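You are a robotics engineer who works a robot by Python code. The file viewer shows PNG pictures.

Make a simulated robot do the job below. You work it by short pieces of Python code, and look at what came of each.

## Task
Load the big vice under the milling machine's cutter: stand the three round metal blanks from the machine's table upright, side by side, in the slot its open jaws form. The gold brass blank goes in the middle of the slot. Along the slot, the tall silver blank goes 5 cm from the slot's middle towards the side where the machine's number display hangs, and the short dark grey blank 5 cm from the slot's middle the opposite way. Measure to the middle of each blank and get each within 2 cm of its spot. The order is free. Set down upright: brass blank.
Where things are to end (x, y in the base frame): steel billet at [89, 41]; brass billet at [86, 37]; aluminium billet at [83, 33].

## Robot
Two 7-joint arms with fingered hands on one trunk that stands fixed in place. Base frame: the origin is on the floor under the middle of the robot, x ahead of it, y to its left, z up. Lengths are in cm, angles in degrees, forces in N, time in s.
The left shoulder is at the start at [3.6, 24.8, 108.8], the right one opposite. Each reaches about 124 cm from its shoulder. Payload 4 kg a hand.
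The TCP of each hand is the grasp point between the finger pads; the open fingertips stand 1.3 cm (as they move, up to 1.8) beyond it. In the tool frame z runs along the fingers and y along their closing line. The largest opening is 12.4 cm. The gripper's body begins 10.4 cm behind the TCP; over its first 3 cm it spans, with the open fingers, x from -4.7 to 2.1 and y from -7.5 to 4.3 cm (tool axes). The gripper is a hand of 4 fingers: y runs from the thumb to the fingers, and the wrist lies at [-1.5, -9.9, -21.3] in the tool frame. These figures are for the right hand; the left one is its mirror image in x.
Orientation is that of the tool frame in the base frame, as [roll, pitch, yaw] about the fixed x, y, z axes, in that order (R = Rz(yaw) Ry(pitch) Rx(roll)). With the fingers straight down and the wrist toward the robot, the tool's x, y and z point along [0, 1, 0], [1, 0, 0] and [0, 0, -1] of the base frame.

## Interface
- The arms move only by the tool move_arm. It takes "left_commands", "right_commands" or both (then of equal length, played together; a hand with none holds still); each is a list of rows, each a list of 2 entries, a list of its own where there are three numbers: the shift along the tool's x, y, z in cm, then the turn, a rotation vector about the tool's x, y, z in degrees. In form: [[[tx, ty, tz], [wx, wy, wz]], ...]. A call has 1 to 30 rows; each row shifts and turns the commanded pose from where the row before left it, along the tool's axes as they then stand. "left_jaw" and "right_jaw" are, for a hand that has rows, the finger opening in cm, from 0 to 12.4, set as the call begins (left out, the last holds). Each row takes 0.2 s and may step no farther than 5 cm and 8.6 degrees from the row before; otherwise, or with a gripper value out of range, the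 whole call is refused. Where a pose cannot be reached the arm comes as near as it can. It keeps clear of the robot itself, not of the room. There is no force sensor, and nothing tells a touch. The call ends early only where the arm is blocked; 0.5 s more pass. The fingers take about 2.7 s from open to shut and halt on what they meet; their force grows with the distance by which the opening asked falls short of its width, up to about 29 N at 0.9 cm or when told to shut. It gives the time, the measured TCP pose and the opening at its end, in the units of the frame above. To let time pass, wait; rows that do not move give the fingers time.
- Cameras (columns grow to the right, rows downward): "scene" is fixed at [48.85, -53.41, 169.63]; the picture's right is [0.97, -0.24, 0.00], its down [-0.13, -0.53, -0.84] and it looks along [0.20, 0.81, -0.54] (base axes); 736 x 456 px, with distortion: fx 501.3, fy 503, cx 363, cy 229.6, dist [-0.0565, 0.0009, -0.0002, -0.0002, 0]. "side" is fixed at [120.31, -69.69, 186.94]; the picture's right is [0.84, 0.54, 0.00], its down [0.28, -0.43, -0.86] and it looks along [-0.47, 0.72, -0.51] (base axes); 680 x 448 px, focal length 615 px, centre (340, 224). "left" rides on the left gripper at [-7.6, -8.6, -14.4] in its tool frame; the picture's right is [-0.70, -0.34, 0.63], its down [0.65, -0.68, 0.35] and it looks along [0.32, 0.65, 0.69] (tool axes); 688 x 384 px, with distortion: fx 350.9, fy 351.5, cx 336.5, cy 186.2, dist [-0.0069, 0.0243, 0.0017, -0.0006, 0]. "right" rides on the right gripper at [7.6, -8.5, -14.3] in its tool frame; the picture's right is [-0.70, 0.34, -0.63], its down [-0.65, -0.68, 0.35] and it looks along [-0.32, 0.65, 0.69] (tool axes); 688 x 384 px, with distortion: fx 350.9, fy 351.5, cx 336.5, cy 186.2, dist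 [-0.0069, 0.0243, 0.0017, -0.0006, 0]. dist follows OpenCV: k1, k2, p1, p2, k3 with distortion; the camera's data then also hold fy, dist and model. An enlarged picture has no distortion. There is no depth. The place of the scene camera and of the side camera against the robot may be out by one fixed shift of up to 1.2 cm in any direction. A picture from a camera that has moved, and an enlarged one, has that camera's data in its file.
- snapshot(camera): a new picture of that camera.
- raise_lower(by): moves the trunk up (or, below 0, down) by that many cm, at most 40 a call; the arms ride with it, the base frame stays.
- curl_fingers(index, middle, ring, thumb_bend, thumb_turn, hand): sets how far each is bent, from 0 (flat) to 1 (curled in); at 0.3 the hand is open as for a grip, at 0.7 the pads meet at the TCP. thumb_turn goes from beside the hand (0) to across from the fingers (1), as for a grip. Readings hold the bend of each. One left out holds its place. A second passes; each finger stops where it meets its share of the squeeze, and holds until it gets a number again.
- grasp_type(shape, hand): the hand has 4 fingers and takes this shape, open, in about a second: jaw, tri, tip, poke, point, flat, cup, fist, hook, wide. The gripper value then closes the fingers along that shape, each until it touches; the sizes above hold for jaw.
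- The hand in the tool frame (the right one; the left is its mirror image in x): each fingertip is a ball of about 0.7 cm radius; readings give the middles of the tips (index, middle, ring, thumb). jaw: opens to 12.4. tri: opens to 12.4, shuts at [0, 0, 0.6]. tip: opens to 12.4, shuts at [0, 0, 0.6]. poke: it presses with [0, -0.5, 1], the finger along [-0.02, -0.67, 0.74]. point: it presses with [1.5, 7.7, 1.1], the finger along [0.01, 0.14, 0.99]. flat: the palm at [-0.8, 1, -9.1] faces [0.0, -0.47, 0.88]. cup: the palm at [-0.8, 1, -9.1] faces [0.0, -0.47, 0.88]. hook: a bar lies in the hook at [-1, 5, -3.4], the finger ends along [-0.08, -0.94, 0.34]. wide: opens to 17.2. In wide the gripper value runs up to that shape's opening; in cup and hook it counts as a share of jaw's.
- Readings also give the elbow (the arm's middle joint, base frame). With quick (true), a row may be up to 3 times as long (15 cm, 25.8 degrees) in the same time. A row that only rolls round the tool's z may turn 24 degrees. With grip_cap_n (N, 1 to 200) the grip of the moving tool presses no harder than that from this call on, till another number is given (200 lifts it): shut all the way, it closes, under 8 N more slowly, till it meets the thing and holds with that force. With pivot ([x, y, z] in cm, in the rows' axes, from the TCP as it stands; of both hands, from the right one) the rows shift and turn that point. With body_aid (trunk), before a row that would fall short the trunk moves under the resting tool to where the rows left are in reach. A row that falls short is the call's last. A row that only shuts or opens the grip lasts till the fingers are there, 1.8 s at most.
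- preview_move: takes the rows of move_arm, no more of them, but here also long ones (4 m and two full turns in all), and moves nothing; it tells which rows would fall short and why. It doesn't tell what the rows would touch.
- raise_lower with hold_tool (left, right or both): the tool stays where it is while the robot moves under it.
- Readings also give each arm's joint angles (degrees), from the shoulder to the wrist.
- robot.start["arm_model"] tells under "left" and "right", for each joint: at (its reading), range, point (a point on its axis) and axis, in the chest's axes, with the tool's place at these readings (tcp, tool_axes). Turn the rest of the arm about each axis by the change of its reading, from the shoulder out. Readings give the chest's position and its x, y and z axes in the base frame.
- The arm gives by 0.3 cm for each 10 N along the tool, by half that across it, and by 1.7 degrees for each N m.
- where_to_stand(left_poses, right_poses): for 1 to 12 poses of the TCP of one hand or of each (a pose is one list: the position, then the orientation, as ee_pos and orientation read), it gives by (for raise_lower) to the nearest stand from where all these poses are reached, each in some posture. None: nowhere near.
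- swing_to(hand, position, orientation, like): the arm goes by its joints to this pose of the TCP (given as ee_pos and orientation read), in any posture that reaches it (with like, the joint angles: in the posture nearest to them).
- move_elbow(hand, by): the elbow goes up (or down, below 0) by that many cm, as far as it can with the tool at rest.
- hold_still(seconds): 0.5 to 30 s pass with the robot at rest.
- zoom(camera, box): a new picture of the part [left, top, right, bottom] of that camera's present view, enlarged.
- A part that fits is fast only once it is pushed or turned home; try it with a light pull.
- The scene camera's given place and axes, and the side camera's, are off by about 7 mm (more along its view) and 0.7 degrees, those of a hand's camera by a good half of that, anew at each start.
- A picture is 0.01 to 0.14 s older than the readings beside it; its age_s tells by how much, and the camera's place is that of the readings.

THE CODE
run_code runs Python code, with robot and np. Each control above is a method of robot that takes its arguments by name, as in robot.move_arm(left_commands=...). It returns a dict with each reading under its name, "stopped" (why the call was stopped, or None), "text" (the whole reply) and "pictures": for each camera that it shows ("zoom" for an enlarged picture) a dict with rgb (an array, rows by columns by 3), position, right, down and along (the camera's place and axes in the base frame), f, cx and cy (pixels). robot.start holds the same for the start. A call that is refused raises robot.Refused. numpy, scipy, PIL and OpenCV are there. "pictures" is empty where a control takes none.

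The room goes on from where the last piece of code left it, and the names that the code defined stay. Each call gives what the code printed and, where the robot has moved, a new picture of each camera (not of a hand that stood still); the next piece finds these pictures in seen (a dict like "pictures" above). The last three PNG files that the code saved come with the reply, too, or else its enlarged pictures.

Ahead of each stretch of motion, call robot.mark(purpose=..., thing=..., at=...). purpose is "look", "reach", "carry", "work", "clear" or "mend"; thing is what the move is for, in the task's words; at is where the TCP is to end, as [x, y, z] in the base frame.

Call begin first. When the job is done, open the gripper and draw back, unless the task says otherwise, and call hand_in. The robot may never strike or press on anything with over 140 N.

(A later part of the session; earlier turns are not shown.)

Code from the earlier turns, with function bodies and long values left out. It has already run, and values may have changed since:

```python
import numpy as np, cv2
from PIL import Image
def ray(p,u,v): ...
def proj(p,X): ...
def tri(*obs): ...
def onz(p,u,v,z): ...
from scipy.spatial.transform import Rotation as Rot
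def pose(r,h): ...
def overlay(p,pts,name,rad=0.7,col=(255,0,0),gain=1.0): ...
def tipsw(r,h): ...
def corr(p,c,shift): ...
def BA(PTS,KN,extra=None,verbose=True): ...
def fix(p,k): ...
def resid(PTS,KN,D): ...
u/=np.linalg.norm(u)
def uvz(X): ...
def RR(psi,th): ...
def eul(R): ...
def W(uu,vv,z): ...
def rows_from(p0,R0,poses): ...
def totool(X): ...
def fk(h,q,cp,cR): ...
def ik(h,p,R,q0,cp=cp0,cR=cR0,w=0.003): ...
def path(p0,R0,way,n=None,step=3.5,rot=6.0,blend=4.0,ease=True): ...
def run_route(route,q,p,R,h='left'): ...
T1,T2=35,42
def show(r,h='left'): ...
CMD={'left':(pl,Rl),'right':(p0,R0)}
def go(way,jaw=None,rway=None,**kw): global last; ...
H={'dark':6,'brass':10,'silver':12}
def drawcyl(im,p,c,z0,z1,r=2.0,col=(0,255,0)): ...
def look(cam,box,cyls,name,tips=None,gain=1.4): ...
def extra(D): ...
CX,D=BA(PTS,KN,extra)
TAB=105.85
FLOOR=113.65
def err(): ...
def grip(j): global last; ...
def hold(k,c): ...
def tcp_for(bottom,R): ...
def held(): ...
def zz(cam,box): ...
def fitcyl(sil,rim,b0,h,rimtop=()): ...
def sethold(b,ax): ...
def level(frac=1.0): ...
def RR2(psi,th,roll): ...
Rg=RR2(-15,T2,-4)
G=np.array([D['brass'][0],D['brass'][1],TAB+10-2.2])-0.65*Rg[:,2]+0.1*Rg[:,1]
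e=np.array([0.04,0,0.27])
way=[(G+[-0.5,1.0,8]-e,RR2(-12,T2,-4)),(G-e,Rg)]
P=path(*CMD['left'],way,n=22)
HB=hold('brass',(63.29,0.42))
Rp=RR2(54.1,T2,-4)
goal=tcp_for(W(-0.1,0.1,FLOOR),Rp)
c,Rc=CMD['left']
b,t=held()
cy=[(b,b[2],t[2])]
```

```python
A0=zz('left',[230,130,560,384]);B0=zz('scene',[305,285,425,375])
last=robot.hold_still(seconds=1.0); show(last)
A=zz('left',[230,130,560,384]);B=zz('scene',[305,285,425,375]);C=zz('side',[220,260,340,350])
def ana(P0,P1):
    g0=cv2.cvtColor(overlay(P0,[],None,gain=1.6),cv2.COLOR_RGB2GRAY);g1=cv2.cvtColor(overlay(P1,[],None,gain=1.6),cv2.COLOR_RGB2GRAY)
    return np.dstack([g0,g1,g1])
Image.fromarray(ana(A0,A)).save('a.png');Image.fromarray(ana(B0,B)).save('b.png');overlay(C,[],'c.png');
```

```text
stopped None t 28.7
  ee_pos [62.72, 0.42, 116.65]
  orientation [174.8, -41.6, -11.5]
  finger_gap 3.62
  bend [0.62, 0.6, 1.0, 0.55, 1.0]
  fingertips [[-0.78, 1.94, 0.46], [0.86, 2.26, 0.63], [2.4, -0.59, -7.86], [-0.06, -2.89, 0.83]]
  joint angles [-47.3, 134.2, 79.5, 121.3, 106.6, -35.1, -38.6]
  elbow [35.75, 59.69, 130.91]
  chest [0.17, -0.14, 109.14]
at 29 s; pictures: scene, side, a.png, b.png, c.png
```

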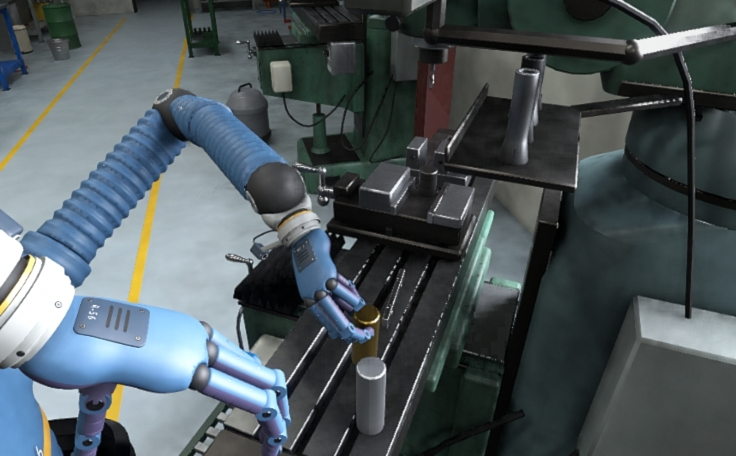

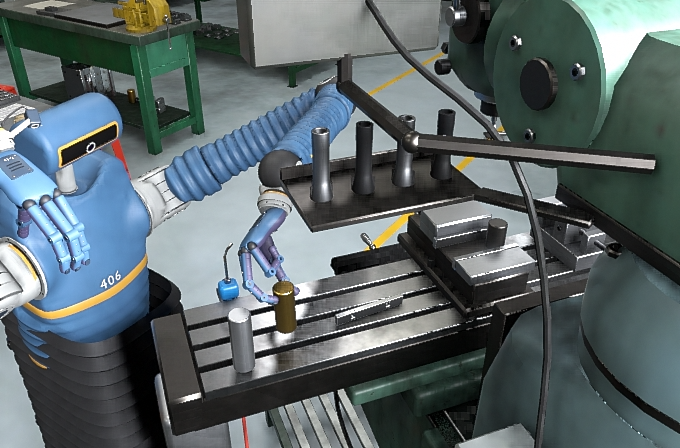

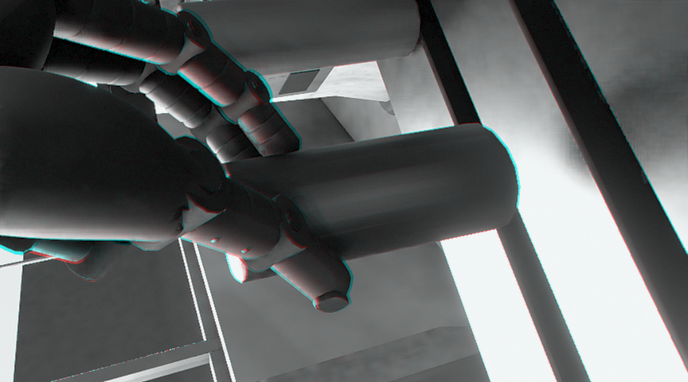

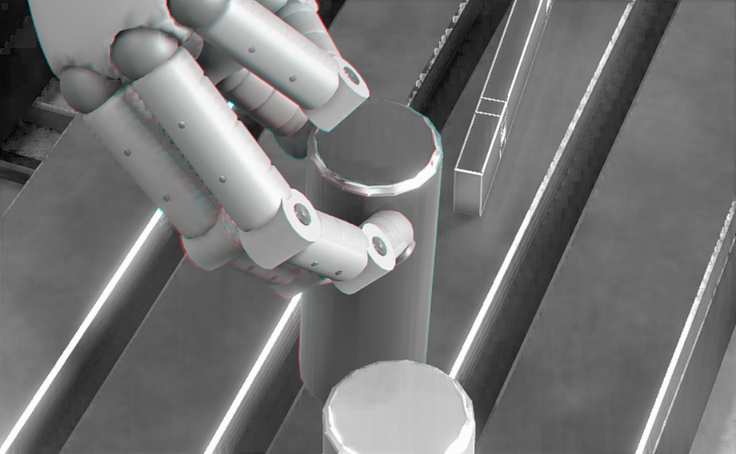

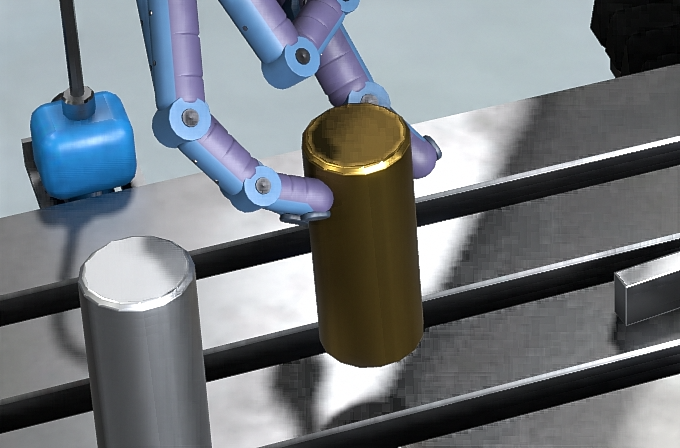

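```python
c,Rc=CMD['left']; e=err()
way=[(c+[0.8,2.5,5],RR2(-10,T2,-4)),(tcp_for(W(-15,-0.5,FLOOR+3.2),Rp)-e,RR2(46,T2,-4)),(tcp_for(W(-1.6,0,FLOOR+2.8),Rp)-e,Rp)]
r=go(way,n=22)
b,t=held(); print(uvz(b),uvz(t))
A=zz('left',[230,130,560,384]);B=zz('scene',[380,130,470,215]);C=zz('side',[435,190,520,258])
for P,n in ((A,'a'),(B,'b'),(C,'c')): overlay(P,[],n+'.png',gain=1.6)
```

```text
rows 22 max 2.62 4.49
stopped None t 34.2
  ee_pos [84.57, 35.52, 124.54]
  orientation [174.4, -42.0, 57.8]
  finger_gap 3.54
  bend [0.62, 0.6, 1.0, 0.55, 1.0]
  fingertips [[-0.91, 1.92, 0.55], [0.86, 2.26, 0.63], [2.4, -0.59, -7.86], [-0.05, -2.92, 0.84]]
  joint angles [-34.8, 132.2, 60.5, 97.2, 75.2, -58.0, 5.2]
  elbow [29.77, 61.15, 135.12]
  chest [0.19, 0.12, 109.09]
  err [-0.02 -0.04  0.11] [ 0.02 -0.21 -0.04]
[-1.5300e+00  8.0000e-02  1.1628e+02] [-1.5700e+00  1.0000e-02  1.2628e+02]
at 34 s; pictures: scene, left, side, a.png, b.png, c.png
```

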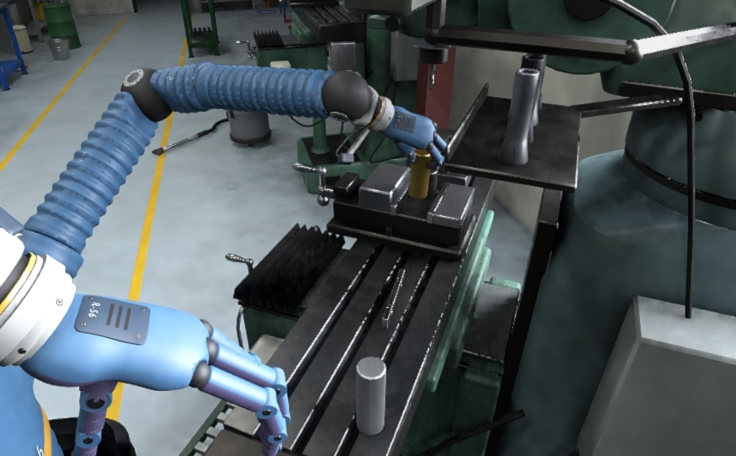

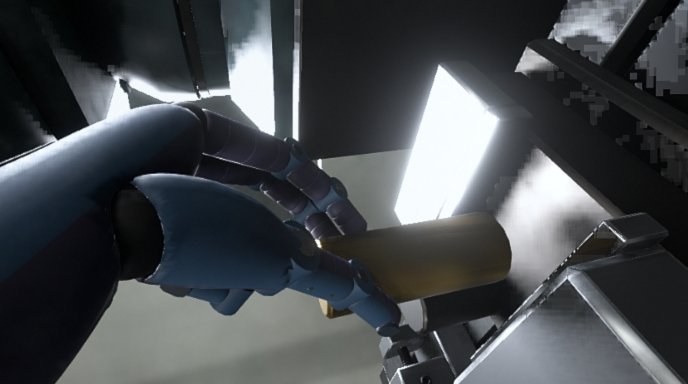

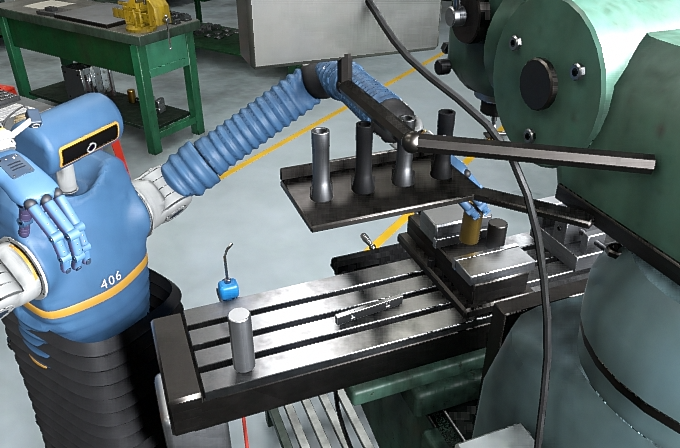

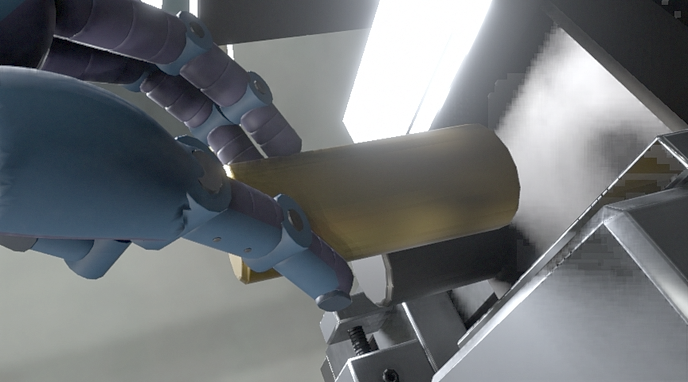

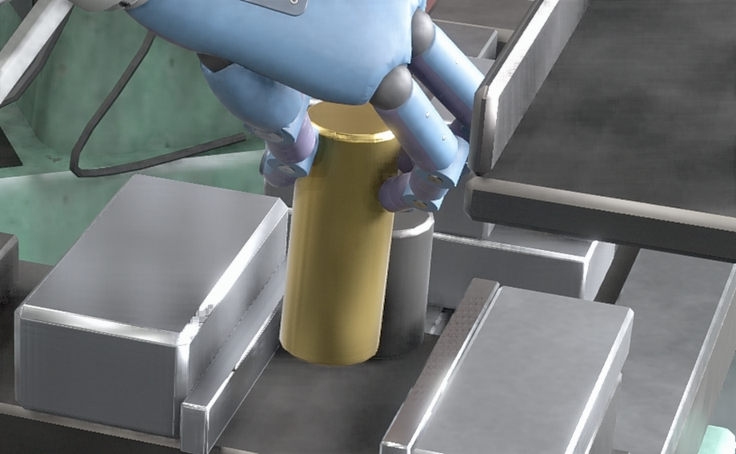

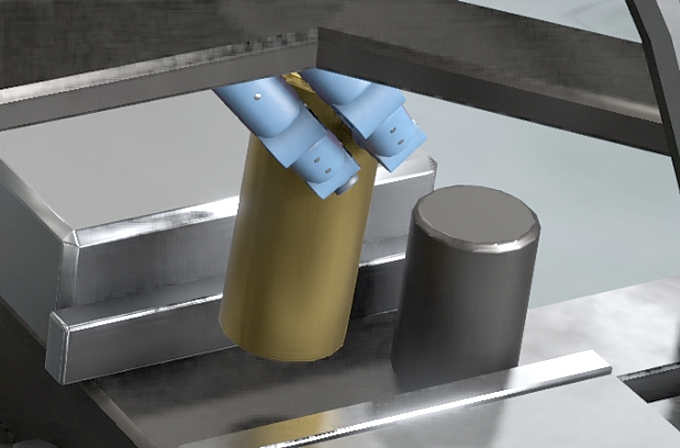

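```python
print(C['rgb'].shape)
bb,ax=fitcyl([(A,305,152),(A,460,125),(A,355,260),(A,500,226),(B,293,200),(B,280,335),(B,395,215),(B,378,345),(C,247,150),(C,220,310),(C,375,175),(C,345,335)],
 [(A,520,195),(B,330,365),(C,285,361)],b,10)
print('dark top',uvz(onz(C,476,218,FLOOR+6)))
im=overlay(C,[],None,gain=1.6); drawcyl(im,C,bb,bb[2],bb[2]); drawcyl(im,C,W(4.75,0.15,0),FLOOR,FLOOR+6); Image.fromarray(im).save('c.png')
```

```text
(448, 680, 3)
bottom [ -1.61  -0.34 116.34] top [-1.2600e+00 -1.0000e-01  1.2633e+02] tilt u,v [2.  1.4] res [ 0.04  0.04 -0.   -0.04  0.03  0.01  0.05 -0.   -0.02 -0.04  0.    0.03
  0.21  0.09  0.1 ]
dark top [  4.72   0.37 119.65]
at 34 s; pictures: c.png
```

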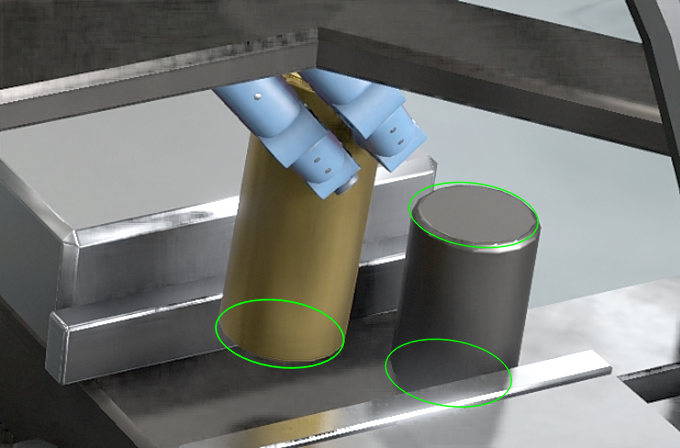

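```python
sethold(bb,ax)
Rp=level(1.0); e=err()
goal=tcp_for(W(0,0.05,FLOOR-0.05),Rp)
robot.mark(purpose='carry',thing='gold brass blank',at=goal.round(1).tolist())
r=go([(goal+[0,0,1.4]-e,Rp),(goal-e,Rp)],n=7,blend=1.0)
b,t=held(); print(uvz(b),uvz(t)); print([uvz(x) for x in tipsw(last,'left')])
cy=[(W(0,0.05,0),FLOOR,FLOOR+10),(W(4.75,0.2,0),FLOOR,FLOOR+6)]
_=look('left',[230,130,560,384],cy,'a.png',None,gain=1.6)
_=look('scene',[380,140,470,215],cy,'b.png',None,gain=1.6)
_=look('side',[430,195,525,258],cy,'c.png',None,gain=1.6)
```

```text
rows 7 max 0.7 0.88
stopped None t 36.1
  ee_pos [85.56, 36.55, 121.97]
  orientation [173.0, -43.7, 58.8]
  finger_gap 3.45
  bend [0.62, 0.6, 1.0, 0.55, 1.0]
  fingertips [[-0.91, 1.92, 0.55], [0.86, 2.26, 0.63], [2.4, -0.59, -7.86], [-0.04, -2.92, 0.79]]
  joint angles [-35.9, 131.2, 58.7, 98.8, 70.3, -55.5, 8.0]
  elbow [29.83, 61.91, 134.23]
  chest [0.19, 0.12, 109.09]
  err [0.01 0.03 0.3 ] [0.13 0.3  0.01]
[ 6.0000e-02 -1.0000e-02  1.1379e+02] [1.0000e-01 7.0000e-02 1.2379e+02]
[array([ -0.98,   2.32, 121.12]), array([  0.35,   2.56, 122.31]), array([ -4.42,  -0.93, 129.22]), array([ -0.17,  -2.54, 121.12])]
at 36 s; pictures: scene, left, side, a.png, b.png, c.png
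```

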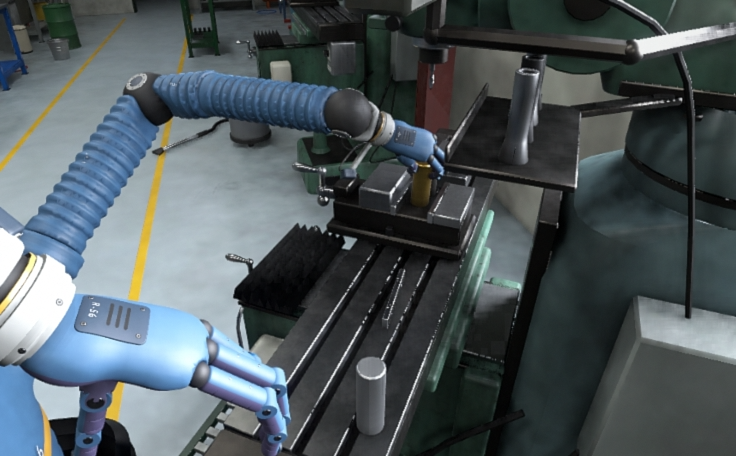

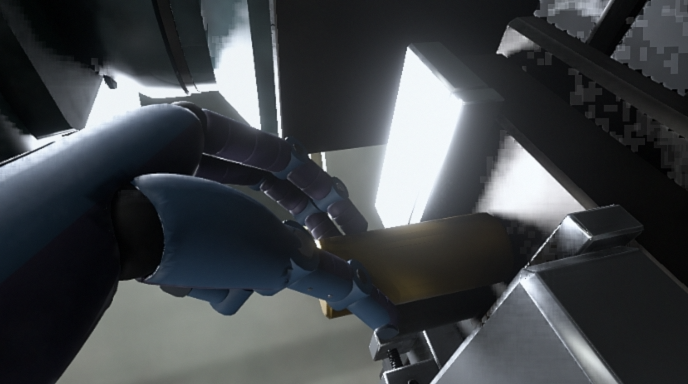

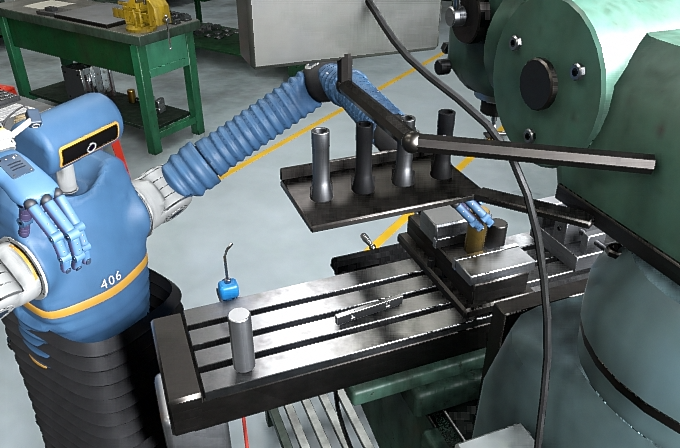

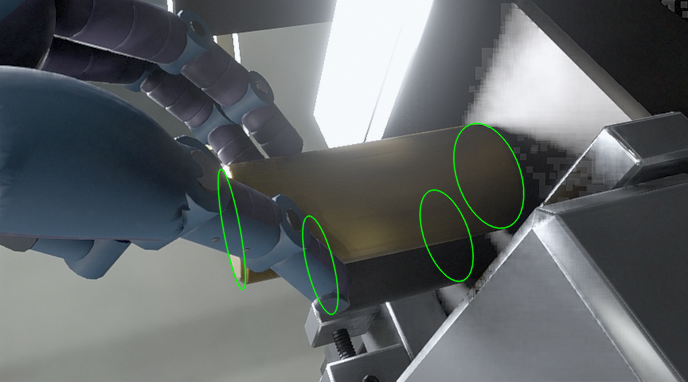

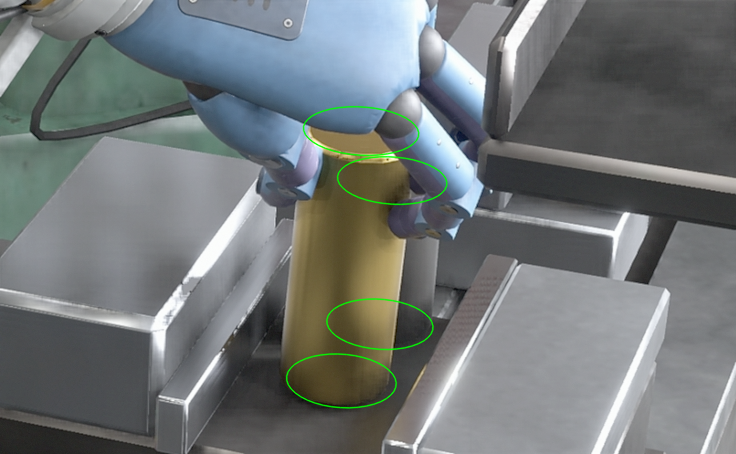

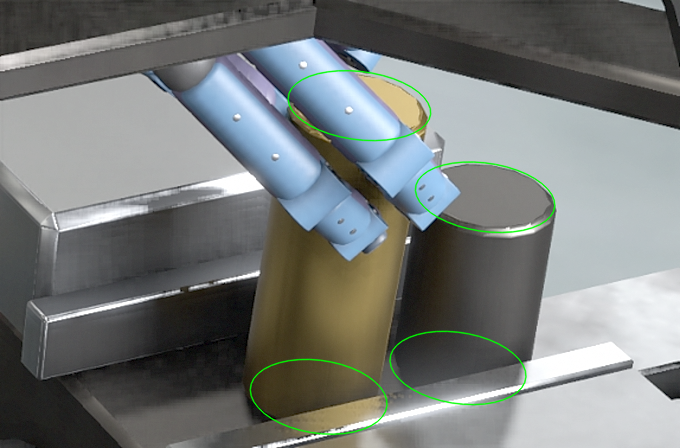

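```python
c,Rc=CMD['left']
back=c+[0,0,3.5]-8*u
robot.mark(purpose='clear',thing='gold brass blank',at=back.round(1).tolist())
r=grip(6.8); print([uvz(x) for x in tipsw(last,'left')])
assert r['left_finger_gap']>6.0
r=go([(c+[0,0,2.2]-3*u,Rc),(back,RR2(50,T2,-4))],n=6,blend=2)
_=look('left',[230,130,560,384],cy,'a.png',None,gain=1.6)
_=look('scene',[380,140,470,215],cy,'b.png',None,gain=1.6)
_=look('side',[430,195,525,258],cy,'c.png',None,gain=1.6)
```

```text
stopped None t 37.9
  ee_pos [85.48, 36.39, 121.95]
  orientation [173.0, -43.9, 58.9]
  finger_gap 7.15
  bend [0.48, 0.48, 0.95, 0.46, 1.0]
  fingertips [[-0.85, 4.1, 0.5], [0.95, 4.01, 0.51], [2.32, -1.01, -6.69], [0.04, -4.45, 0.51]]
  joint angles [-35.9, 131.3, 58.7, 98.8, 70.3, -55.4, 7.9]
  elbow [30.18, 61.54, 134.31]
  chest [0.03, -0.02, 109.12]
  err [-0.07 -0.13  0.28]
[array([ -1.15,   4.51, 121.36]), array([  0.15,   4.32, 122.6 ]), array([ -3.87,  -1.23, 128.25]), array([ -0.49,  -4.06, 121.22])]
rows 6 max 2.33 1.97
stopped None t 39.6
  ee_pos [80.8, 29.85, 125.45]
  orientation [174.7, -41.9, 53.6]
  finger_gap 6.72
  bend [0.48, 0.48, 0.95, 0.48, 1.0]
  fingertips [[-0.85, 4.1, 0.5], [0.95, 4.01, 0.51], [2.32, -1.01, -6.69], [0.01, -4.22, 0.53]]
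  joint angles [-32.7, 133.1, 61.6, 102.5, 76.8, -58.6, 7.3]
  elbow [29.2, 60.64, 136.86]
  chest [0.03, -0.05, 108.97]
  err [-0.06 -0.19  0.28] [0.05 0.03 0.06]
at 40 s; pictures: scene, left, side, a.png, b.png, c.png
```

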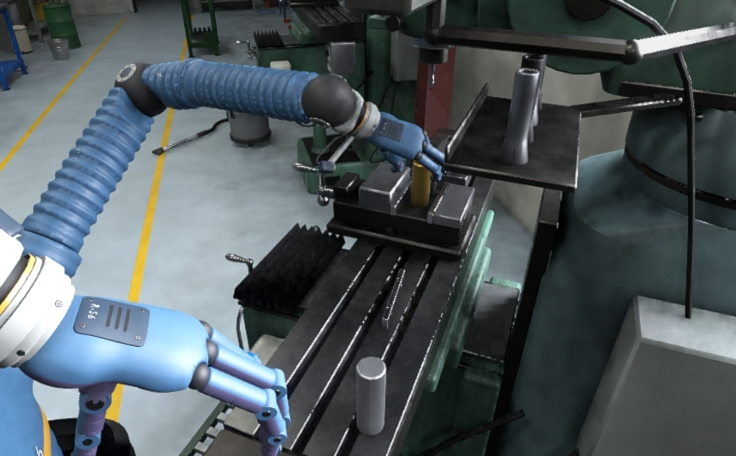

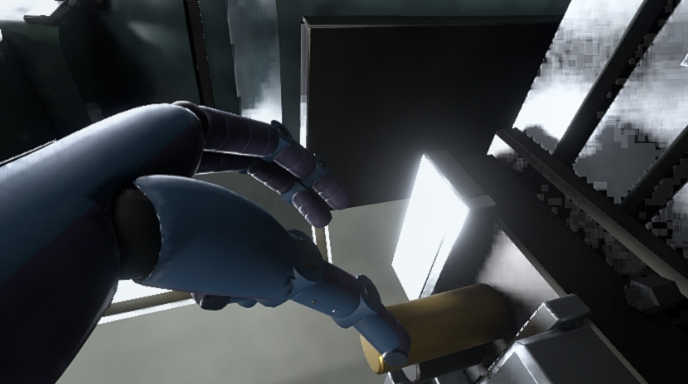

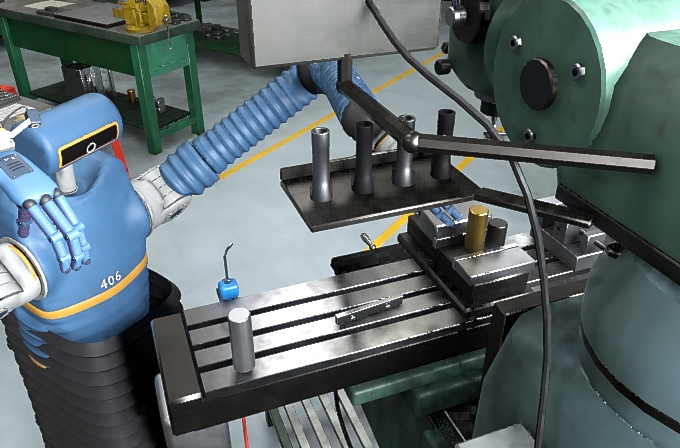

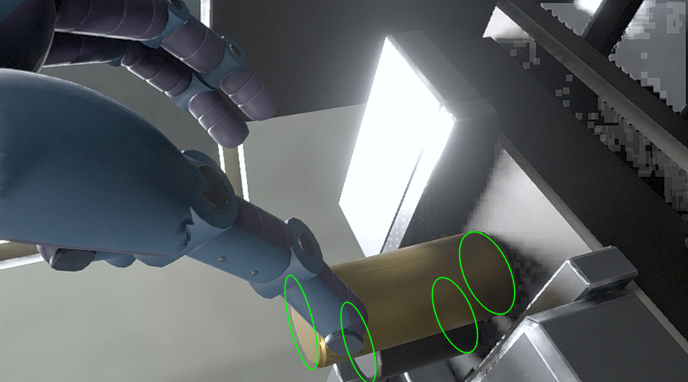

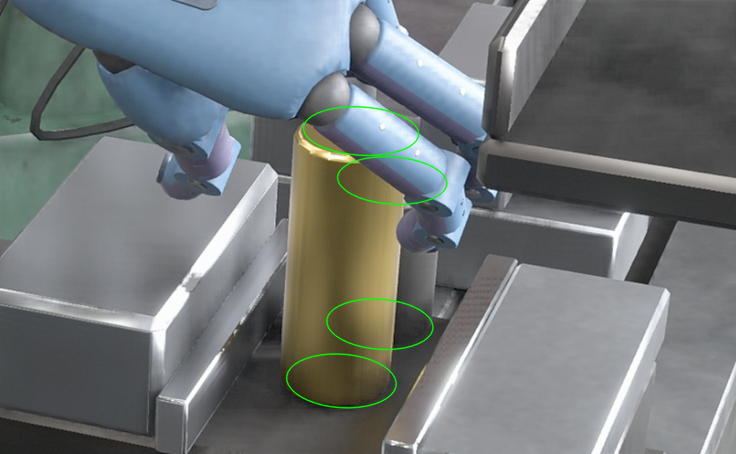

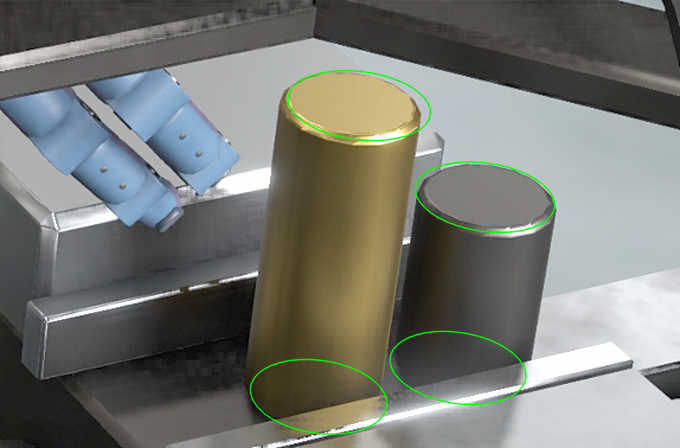

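```python
Rg=RR2(-28,T2,-4.5)
G=np.array([D['silver'][0],D['silver'][1],TAB+12-2.1])-0.65*Rg[:,2]+0.15*Rg[:,1]+0.12*np.array([np.cos(np.radians(-28)),np.sin(np.radians(-28)),0])
print(G)
e=np.array([-0.02,-0.05,0.25])
way=[(G+[-1.0,1.5,7]-e,RR2(-27,T2,-4.5)),(G-e,Rg)]
P=path(*CMD['left'],way,n=22)
t=robot.preview_move(left_commands=rows_from(*CMD['left'],P))['text']; print(t)
assert t.startswith('every row')
robot.mark(purpose='reach',thing='tall silver blank',at=G.round(1).tolist())
r=go(way,n=22)
cy=[(D['silver'],TAB,TAB+12)]
_=look('left',[230,130,580,384],cy,'a.png',tipsw(last,'left'),gain=1.6)
_=look('scene',[305,335,435,440],cy,'b.png',tipsw(last,'left'),gain=1.6)
_=look('side',[180,280,310,380],cy,'c.png',tipsw(last,'left'),gain=1.3)
```

```text
[ 61.29542927  -9.43276578 116.24332394]
every row is in reach
left fingertips at the last pose, as now bent (base frame): [[59.1, -12.9, 115.5], [60.3, -13.5, 116.7], [59.7, -6.7, 122.7], [63.5, -5.9, 115.5]]
rows 22 max 2.54 4.53
stopped None t 45.0
  ee_pos [61.5, -9.37, 116.24]
  orientation [174.1, -41.8, -23.8]
  finger_gap 6.73
  bend [0.48, 0.48, 0.95, 0.48, 1.0]
  fingertips [[-0.85, 4.1, 0.5], [0.95, 4.01, 0.51], [2.32, -1.01, -6.69], [0.01, -4.22, 0.53]]
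  joint angles [-51.3, 143.2, 82.9, 116.4, 117.9, -32.9, -53.1]
  elbow [41.05, 52.81, 131.22]
  chest [0.09, -0.07, 108.97]
  err [0.18 0.01 0.25] [ 0.12 -0.01  0.26]
at 45 s; pictures: scene, left, side, a.png, b.png, c.png
```

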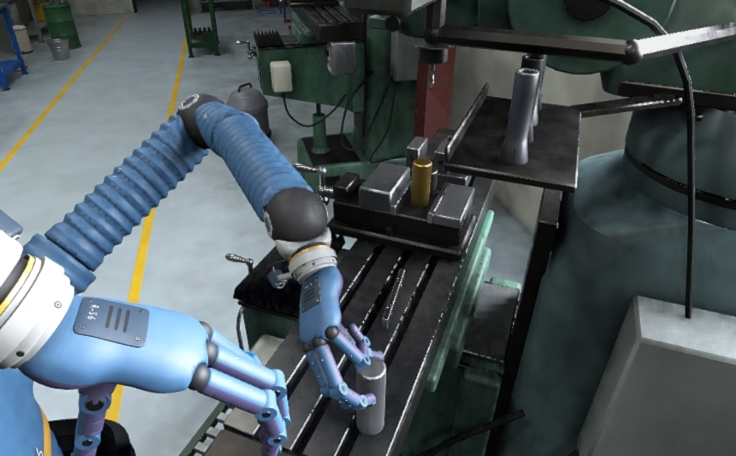

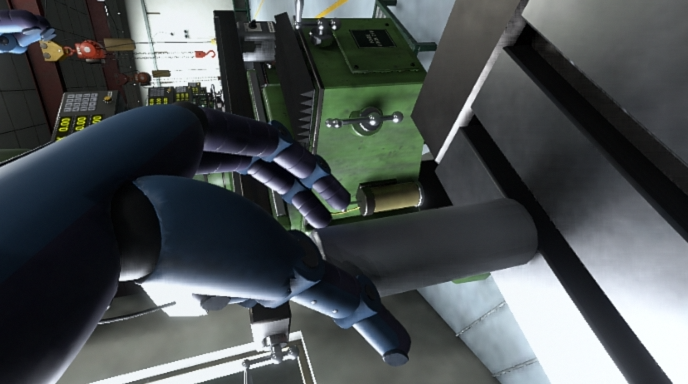

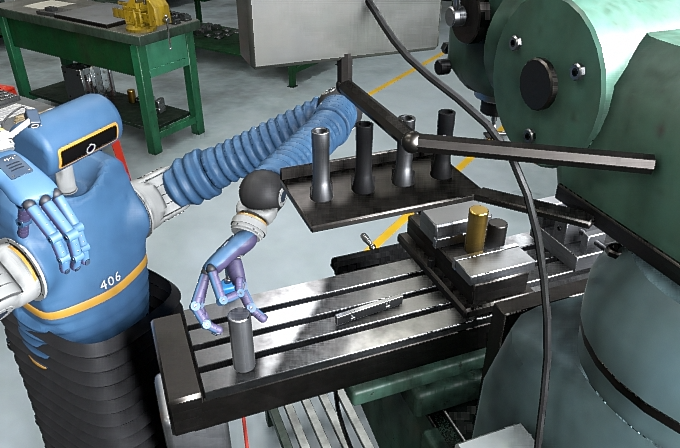

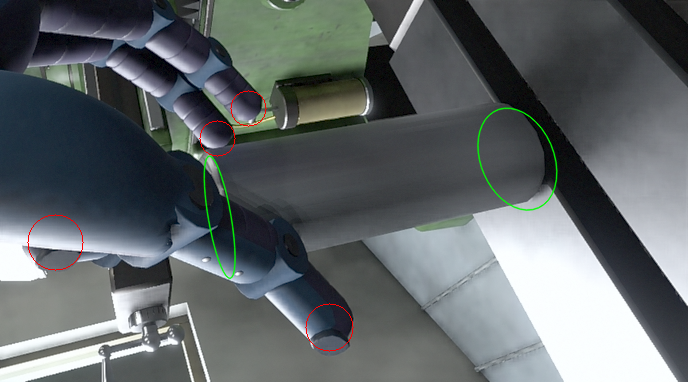

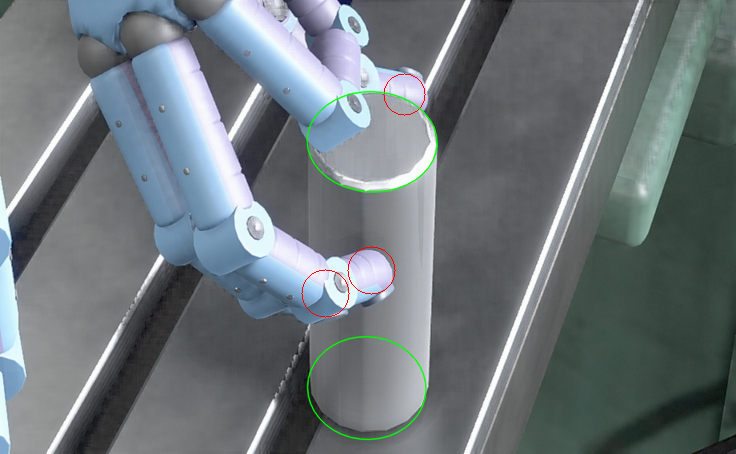

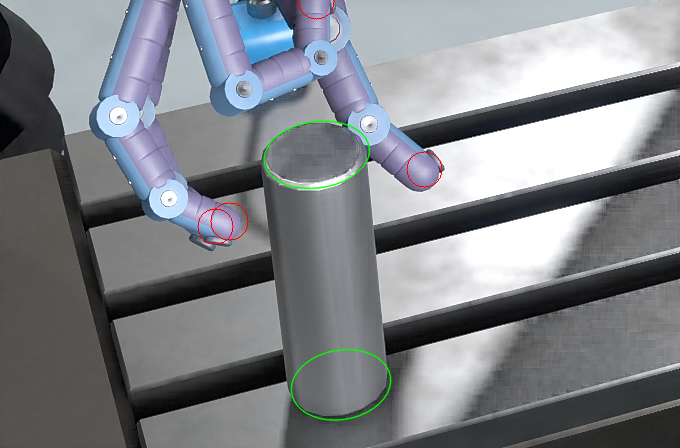

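```python
r=grip(0)
print([t.round(2) for t in tipsw(last,'left')])
_=look('left',[230,130,580,384],cy,'a.png',tipsw(last,'left'),gain=1.6)
_=look('scene',[305,335,435,440],cy,'b.png',tipsw(last,'left'),gain=1.6)
_=look('side',[180,280,310,380],cy,'c.png',tipsw(last,'left'),gain=1.3)
```

```text
stopped None t 46.8
  ee_pos [61.47, -9.38, 116.24]
  orientation [173.9, -41.8, -23.8]
  finger_gap 3.97
  bend [0.58, 0.59, 0.97, 0.55, 1.0]
  fingertips [[-0.85, 2.51, 0.47], [0.92, 2.51, 0.47], [2.4, -1.1, -7.15], [-0.02, -2.7, 0.81]]
  joint angles [-51.3, 143.1, 82.9, 116.4, 117.9, -32.8, -53.1]
  elbow [41.1, 53.03, 130.97]
  chest [0.09, -0.08, 108.97]
  err [0.15 0.   0.25]
[array([ 59.99, -11.51, 115.52]), array([ 61.19, -12.04, 116.7 ]), array([ 59.59,  -6.53, 123.05]), array([ 63.17,  -7.29, 115.41])]
at 47 s; pictures: scene, left, side, a.png, b.png, c.png
```

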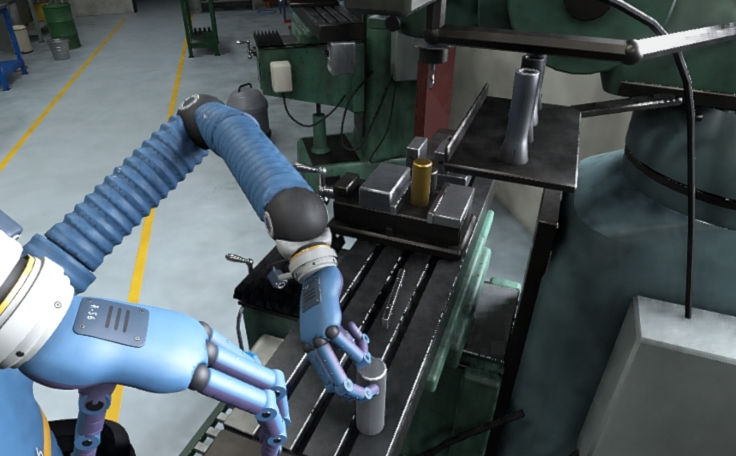

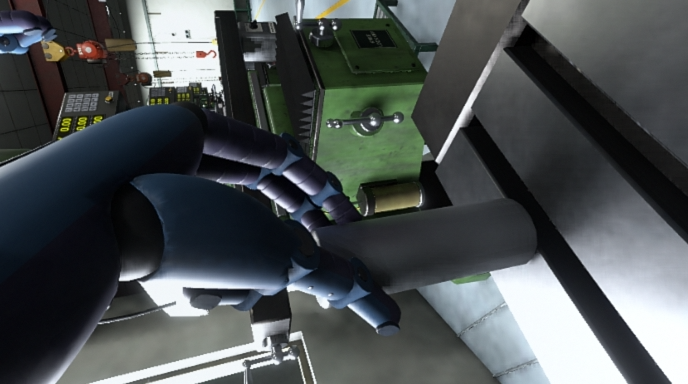

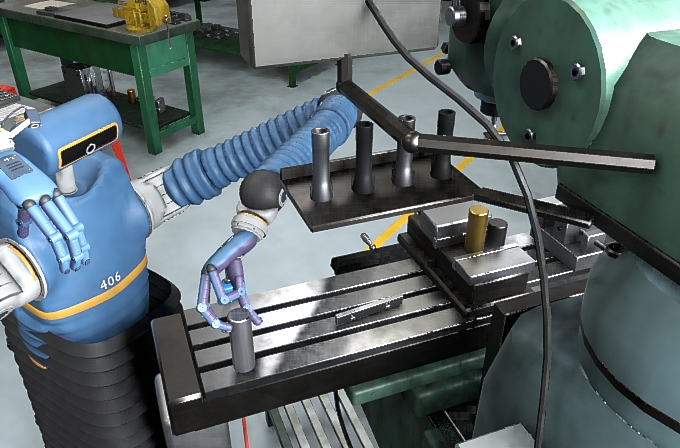

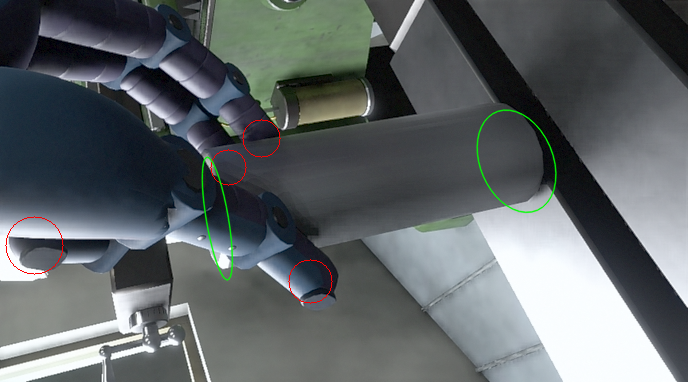

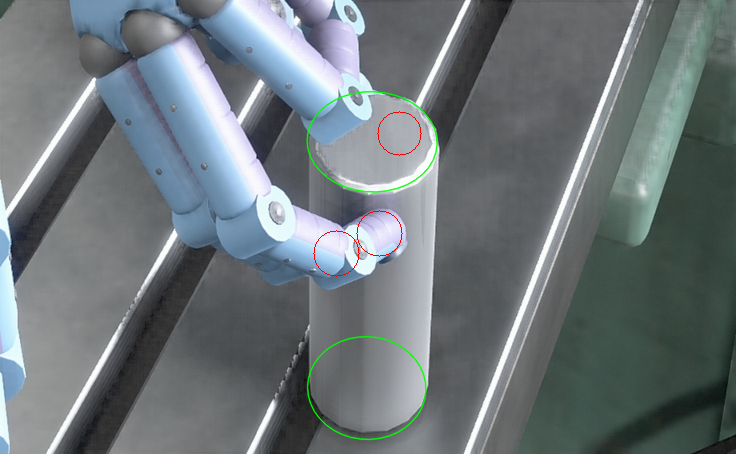

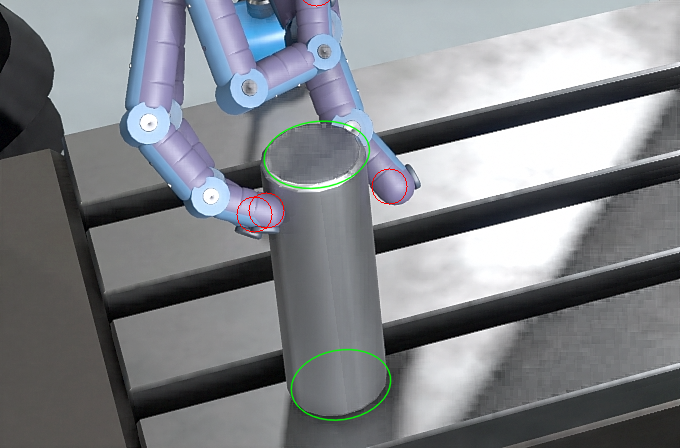

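```python
HB=hold('silver',(61.63,-9.48)); print(HB)
Rp=RR2(54.1,T2,-4.5)
goal=tcp_for(W(-4.85,0,FLOOR),Rp)
c,Rc=CMD['left']; e=np.array([0,0,0.2])
way=[(c+[0,0.3,4],Rc),(tcp_for(W(-22,-0.5,FLOOR+3.0),Rp)-e,RR2(35,T2,-4.5)),(tcp_for(W(-6.8,0,FLOOR+2.8),Rp)-e,Rp)]
P=path(*CMD['left'],way,n=24)
t=robot.preview_move(left_commands=rows_from(*CMD['left'],P))['text']; print(t)
assert t.startswith('every row')
print([ (uvz(p+R@HB['b']).tolist()) for p,R in P[::3]])
robot.mark(purpose='carry',thing='tall silver blank',at=goal.round(1).tolist())
r=go(way,n=24)
b,t=held(); print(uvz(b),uvz(t))
A=zz('left',[230,130,580,384]);B=zz('scene',[365,130,475,220]);C=zz('side',[410,190,525,265])
for P,n in ((A,'a'),(B,'b'),(C,'c')): overlay(P,[],n+'.png',gain=1.3)
```

```text
{'b': array([-6.78605616, -0.80951873,  7.82827064]), 'ax': array([ 0.66653247,  0.07921731, -0.74125507]), 'h': 12}
every row is in reach
left fingertips at the last pose, as now bent (base frame): [[83.5, 29.8, 126.1], [84.2, 31.0, 127.3], [78.6, 30.1, 133.7], [79.7, 33.5, 126.0]]
[[-52.06, 7.75, 106.42], [-48.76, 6.79, 110.31], [-42.48, 5.11, 111.75], [-36.2, 3.42, 113.19], [-29.93, 1.72, 114.63], [-23.62, 0.07, 116.02], [-16.33, -0.27, 116.38], [-8.86, -0.06, 116.28]]
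rows 24 max 2.57 4.41
stopped None t 52.5
  ee_pos [81.67, 31.69, 127.06]
  orientation [174.3, -42.1, 58.1]
  finger_gap 3.44
  bend [0.59, 0.58, 1.0, 0.57, 1.0]
  fingertips [[-0.92, 2.28, 0.52], [0.86, 2.35, 0.62], [2.45, -0.6, -7.92], [-0.06, -2.73, 0.82]]
  joint angles [-25.4, 137.2, 51.0, 100.0, 80.3, -54.8, 10.1]
  elbow [27.15, 57.94, 141.3]
  chest [0.03, -0.02, 109.01]
  err [0.06 0.05 0.42] [0.36 0.08 0.19]
[-6.6800e+00 -3.0000e-02  1.1667e+02] [-6.7400e+00  4.0000e-02  1.2867e+02]
at 53 s; pictures: scene, left, side, a.png, b.png, c.png
```

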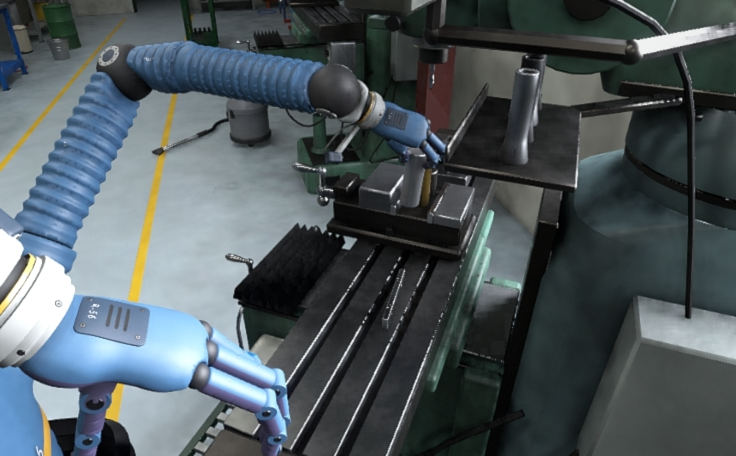

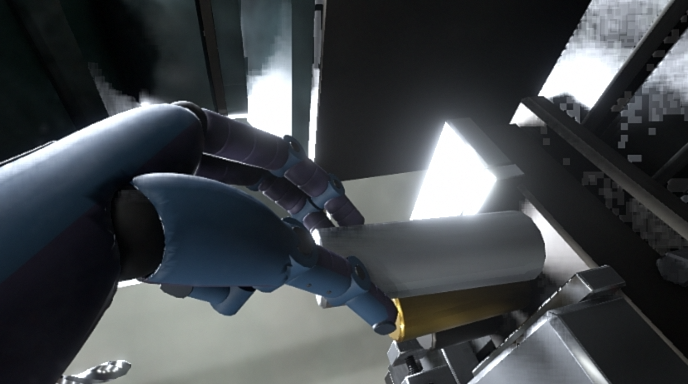

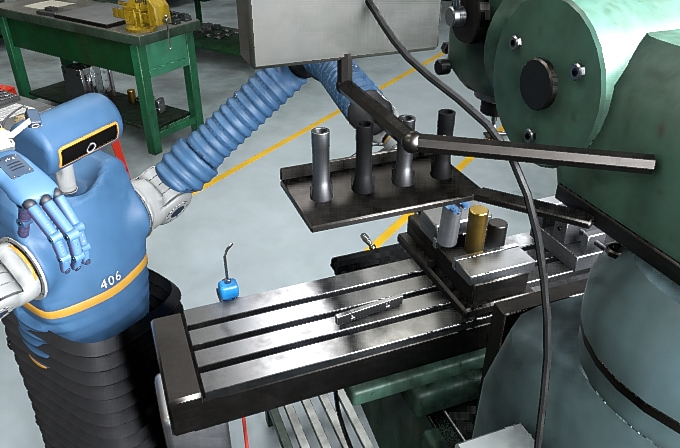

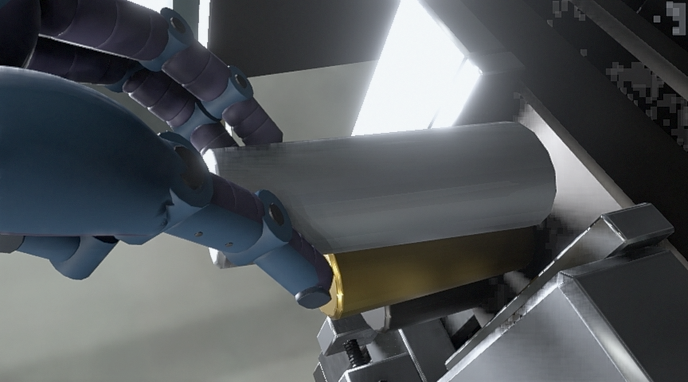

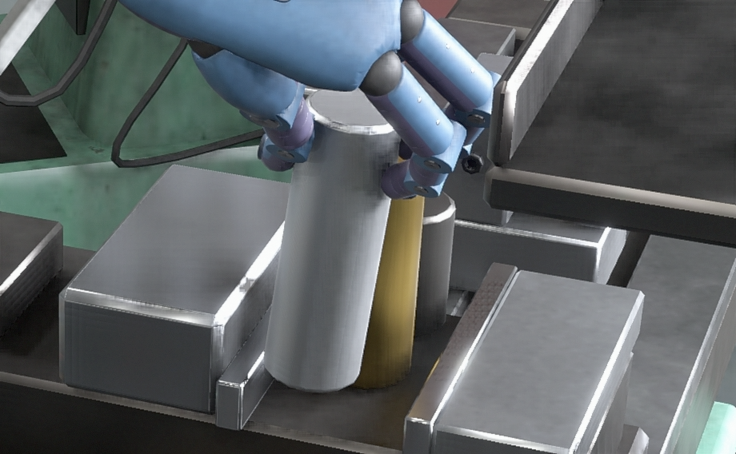

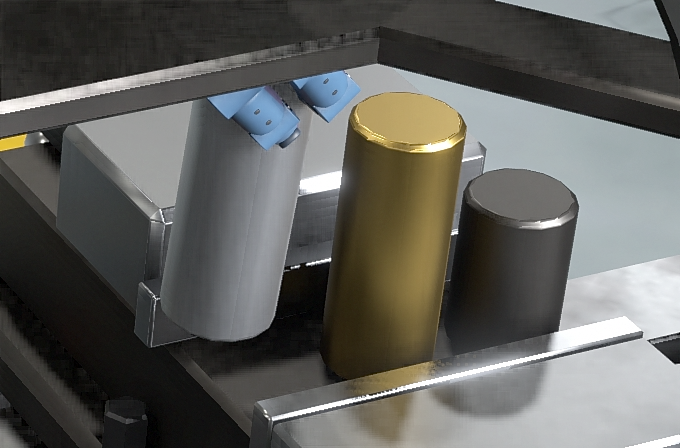

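```python
bb,ax=fitcyl([(A,290,141),(A,505,121),(A,340,252),(A,530,226),(B,293,180),(B,265,355),(B,389,210),(B,360,368),(C,194,110),(C,161,295),(C,305,150),(C,275,315)],
 [(A,556,185),(B,312,392),(C,222,342)],b,12)
print('brass top',uvz(onz(C,407,120,FLOOR+10)),'dark top',uvz(onz(C,520,197,FLOOR+6)))
for P,n in ((A,'a'),(B,'b'),(C,'c')):
    im=overlay(P,[],None,gain=1.3); drawcyl(im,P,bb,bb[2],bb[2]); drawcyl(im,P,bb+12*ax,bb[2]+12*ax[2],bb[2]+12*ax[2]); Image.fromarray(im).save(n+'.png')
```

```text
bottom [ -6.68  -0.71 116.87] top [ -6.6    0.39 128.81] tilt u,v [0.4 5.3] res [ 0.07  0.09 -0.06 -0.06  0.07  0.08 -0.1  -0.1  -0.12 -0.07  0.01  0.08
  0.05  0.01  0.05]
brass top [-2.7000e-01  1.0000e-02  1.2365e+02] dark top [  4.71   0.31 119.65]
at 53 s; pictures: a.png, b.png, c.png
```

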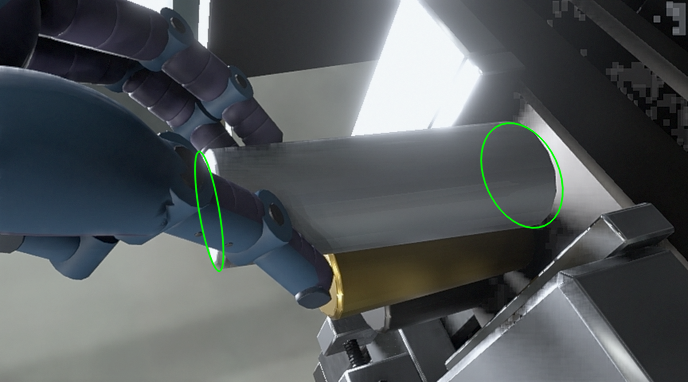

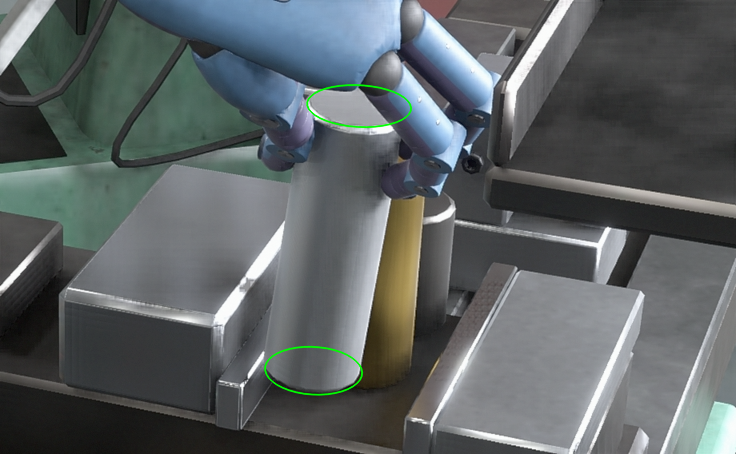

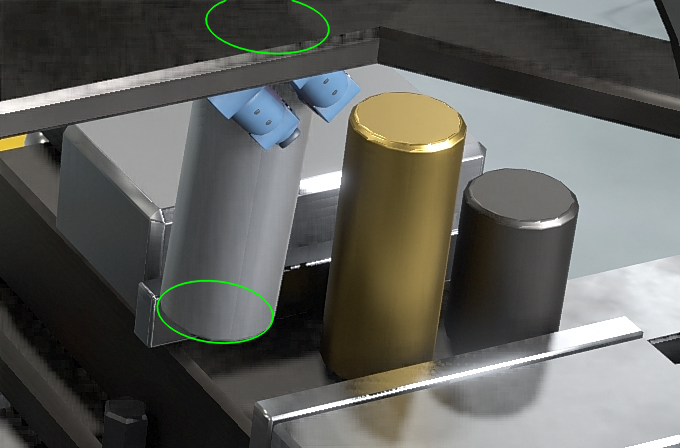

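```python
sethold(bb,ax)
Rp=level(1.0); e=err()
goal=tcp_for(W(-4.72,0.05,FLOOR-0.03),Rp)
robot.mark(purpose='carry',thing='tall silver blank',at=goal.round(1).tolist())
way=[(goal+[0,0,1.4]-e,Rp),(goal-e,Rp)]
P=path(*CMD['left'],way,n=8,blend=1.0)
print([ (uvz(p+e+R@HB['b']).tolist()) for p,R in P])
r=go(way,n=8,blend=1.0)
b,t=held(); print(uvz(b),uvz(t)); print([uvz(x) for x in tipsw(last,'left')])
cy=[(W(-4.72,0.05,0),FLOOR,FLOOR+12)]
_=look('left',[230,130,580,384],cy,'a.png',None,gain=1.4)
_=look('scene',[370,145,470,225],cy,'b.png',None,gain=1.6)
_=look('side',[415,195,525,267],cy,'c.png',None,gain=1.4)
```

```text
[[-6.56, -0.61, 116.71], [-6.19, -0.48, 116.37], [-5.69, -0.3, 115.9], [-5.18, -0.11, 115.44], [-4.81, 0.06, 114.89], [-4.72, 0.05, 114.25], [-4.72, 0.05, 113.8], [-4.72, 0.05, 113.62]]
rows 8 max 0.68 1.34
stopped None t 54.4
  ee_pos [82.53, 33.34, 123.78]
  orientation [167.3, -41.6, 62.5]
  finger_gap 3.44
  bend [0.59, 0.58, 1.0, 0.57, 1.0]
  fingertips [[-0.92, 2.28, 0.52], [1.04, 2.4, 0.8], [2.45, -0.6, -7.92], [-0.06, -2.73, 0.82]]
  joint angles [-27.5, 133.2, 50.5, 103.5, 71.3, -50.5, 17.1]
  elbow [26.82, 60.82, 138.38]
  chest [0.12, -0.12, 109.21]
  err [-0.03 -0.    0.36] [ 0.15  0.3  -0.07]
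[-4.8200e+00 -5.0000e-02  1.1356e+02] [-4.7700e+00 -4.0000e-02  1.2556e+02]
[array([ -5.41,   2.16, 123.16]), array([ -3.78,   2.1 , 124.28]), array([ -8.59,  -2.09, 131.09]), array([ -4.56,  -2.84, 122.69])]
at 54 s; pictures: scene, left, side, a.png, b.png, c.png
```

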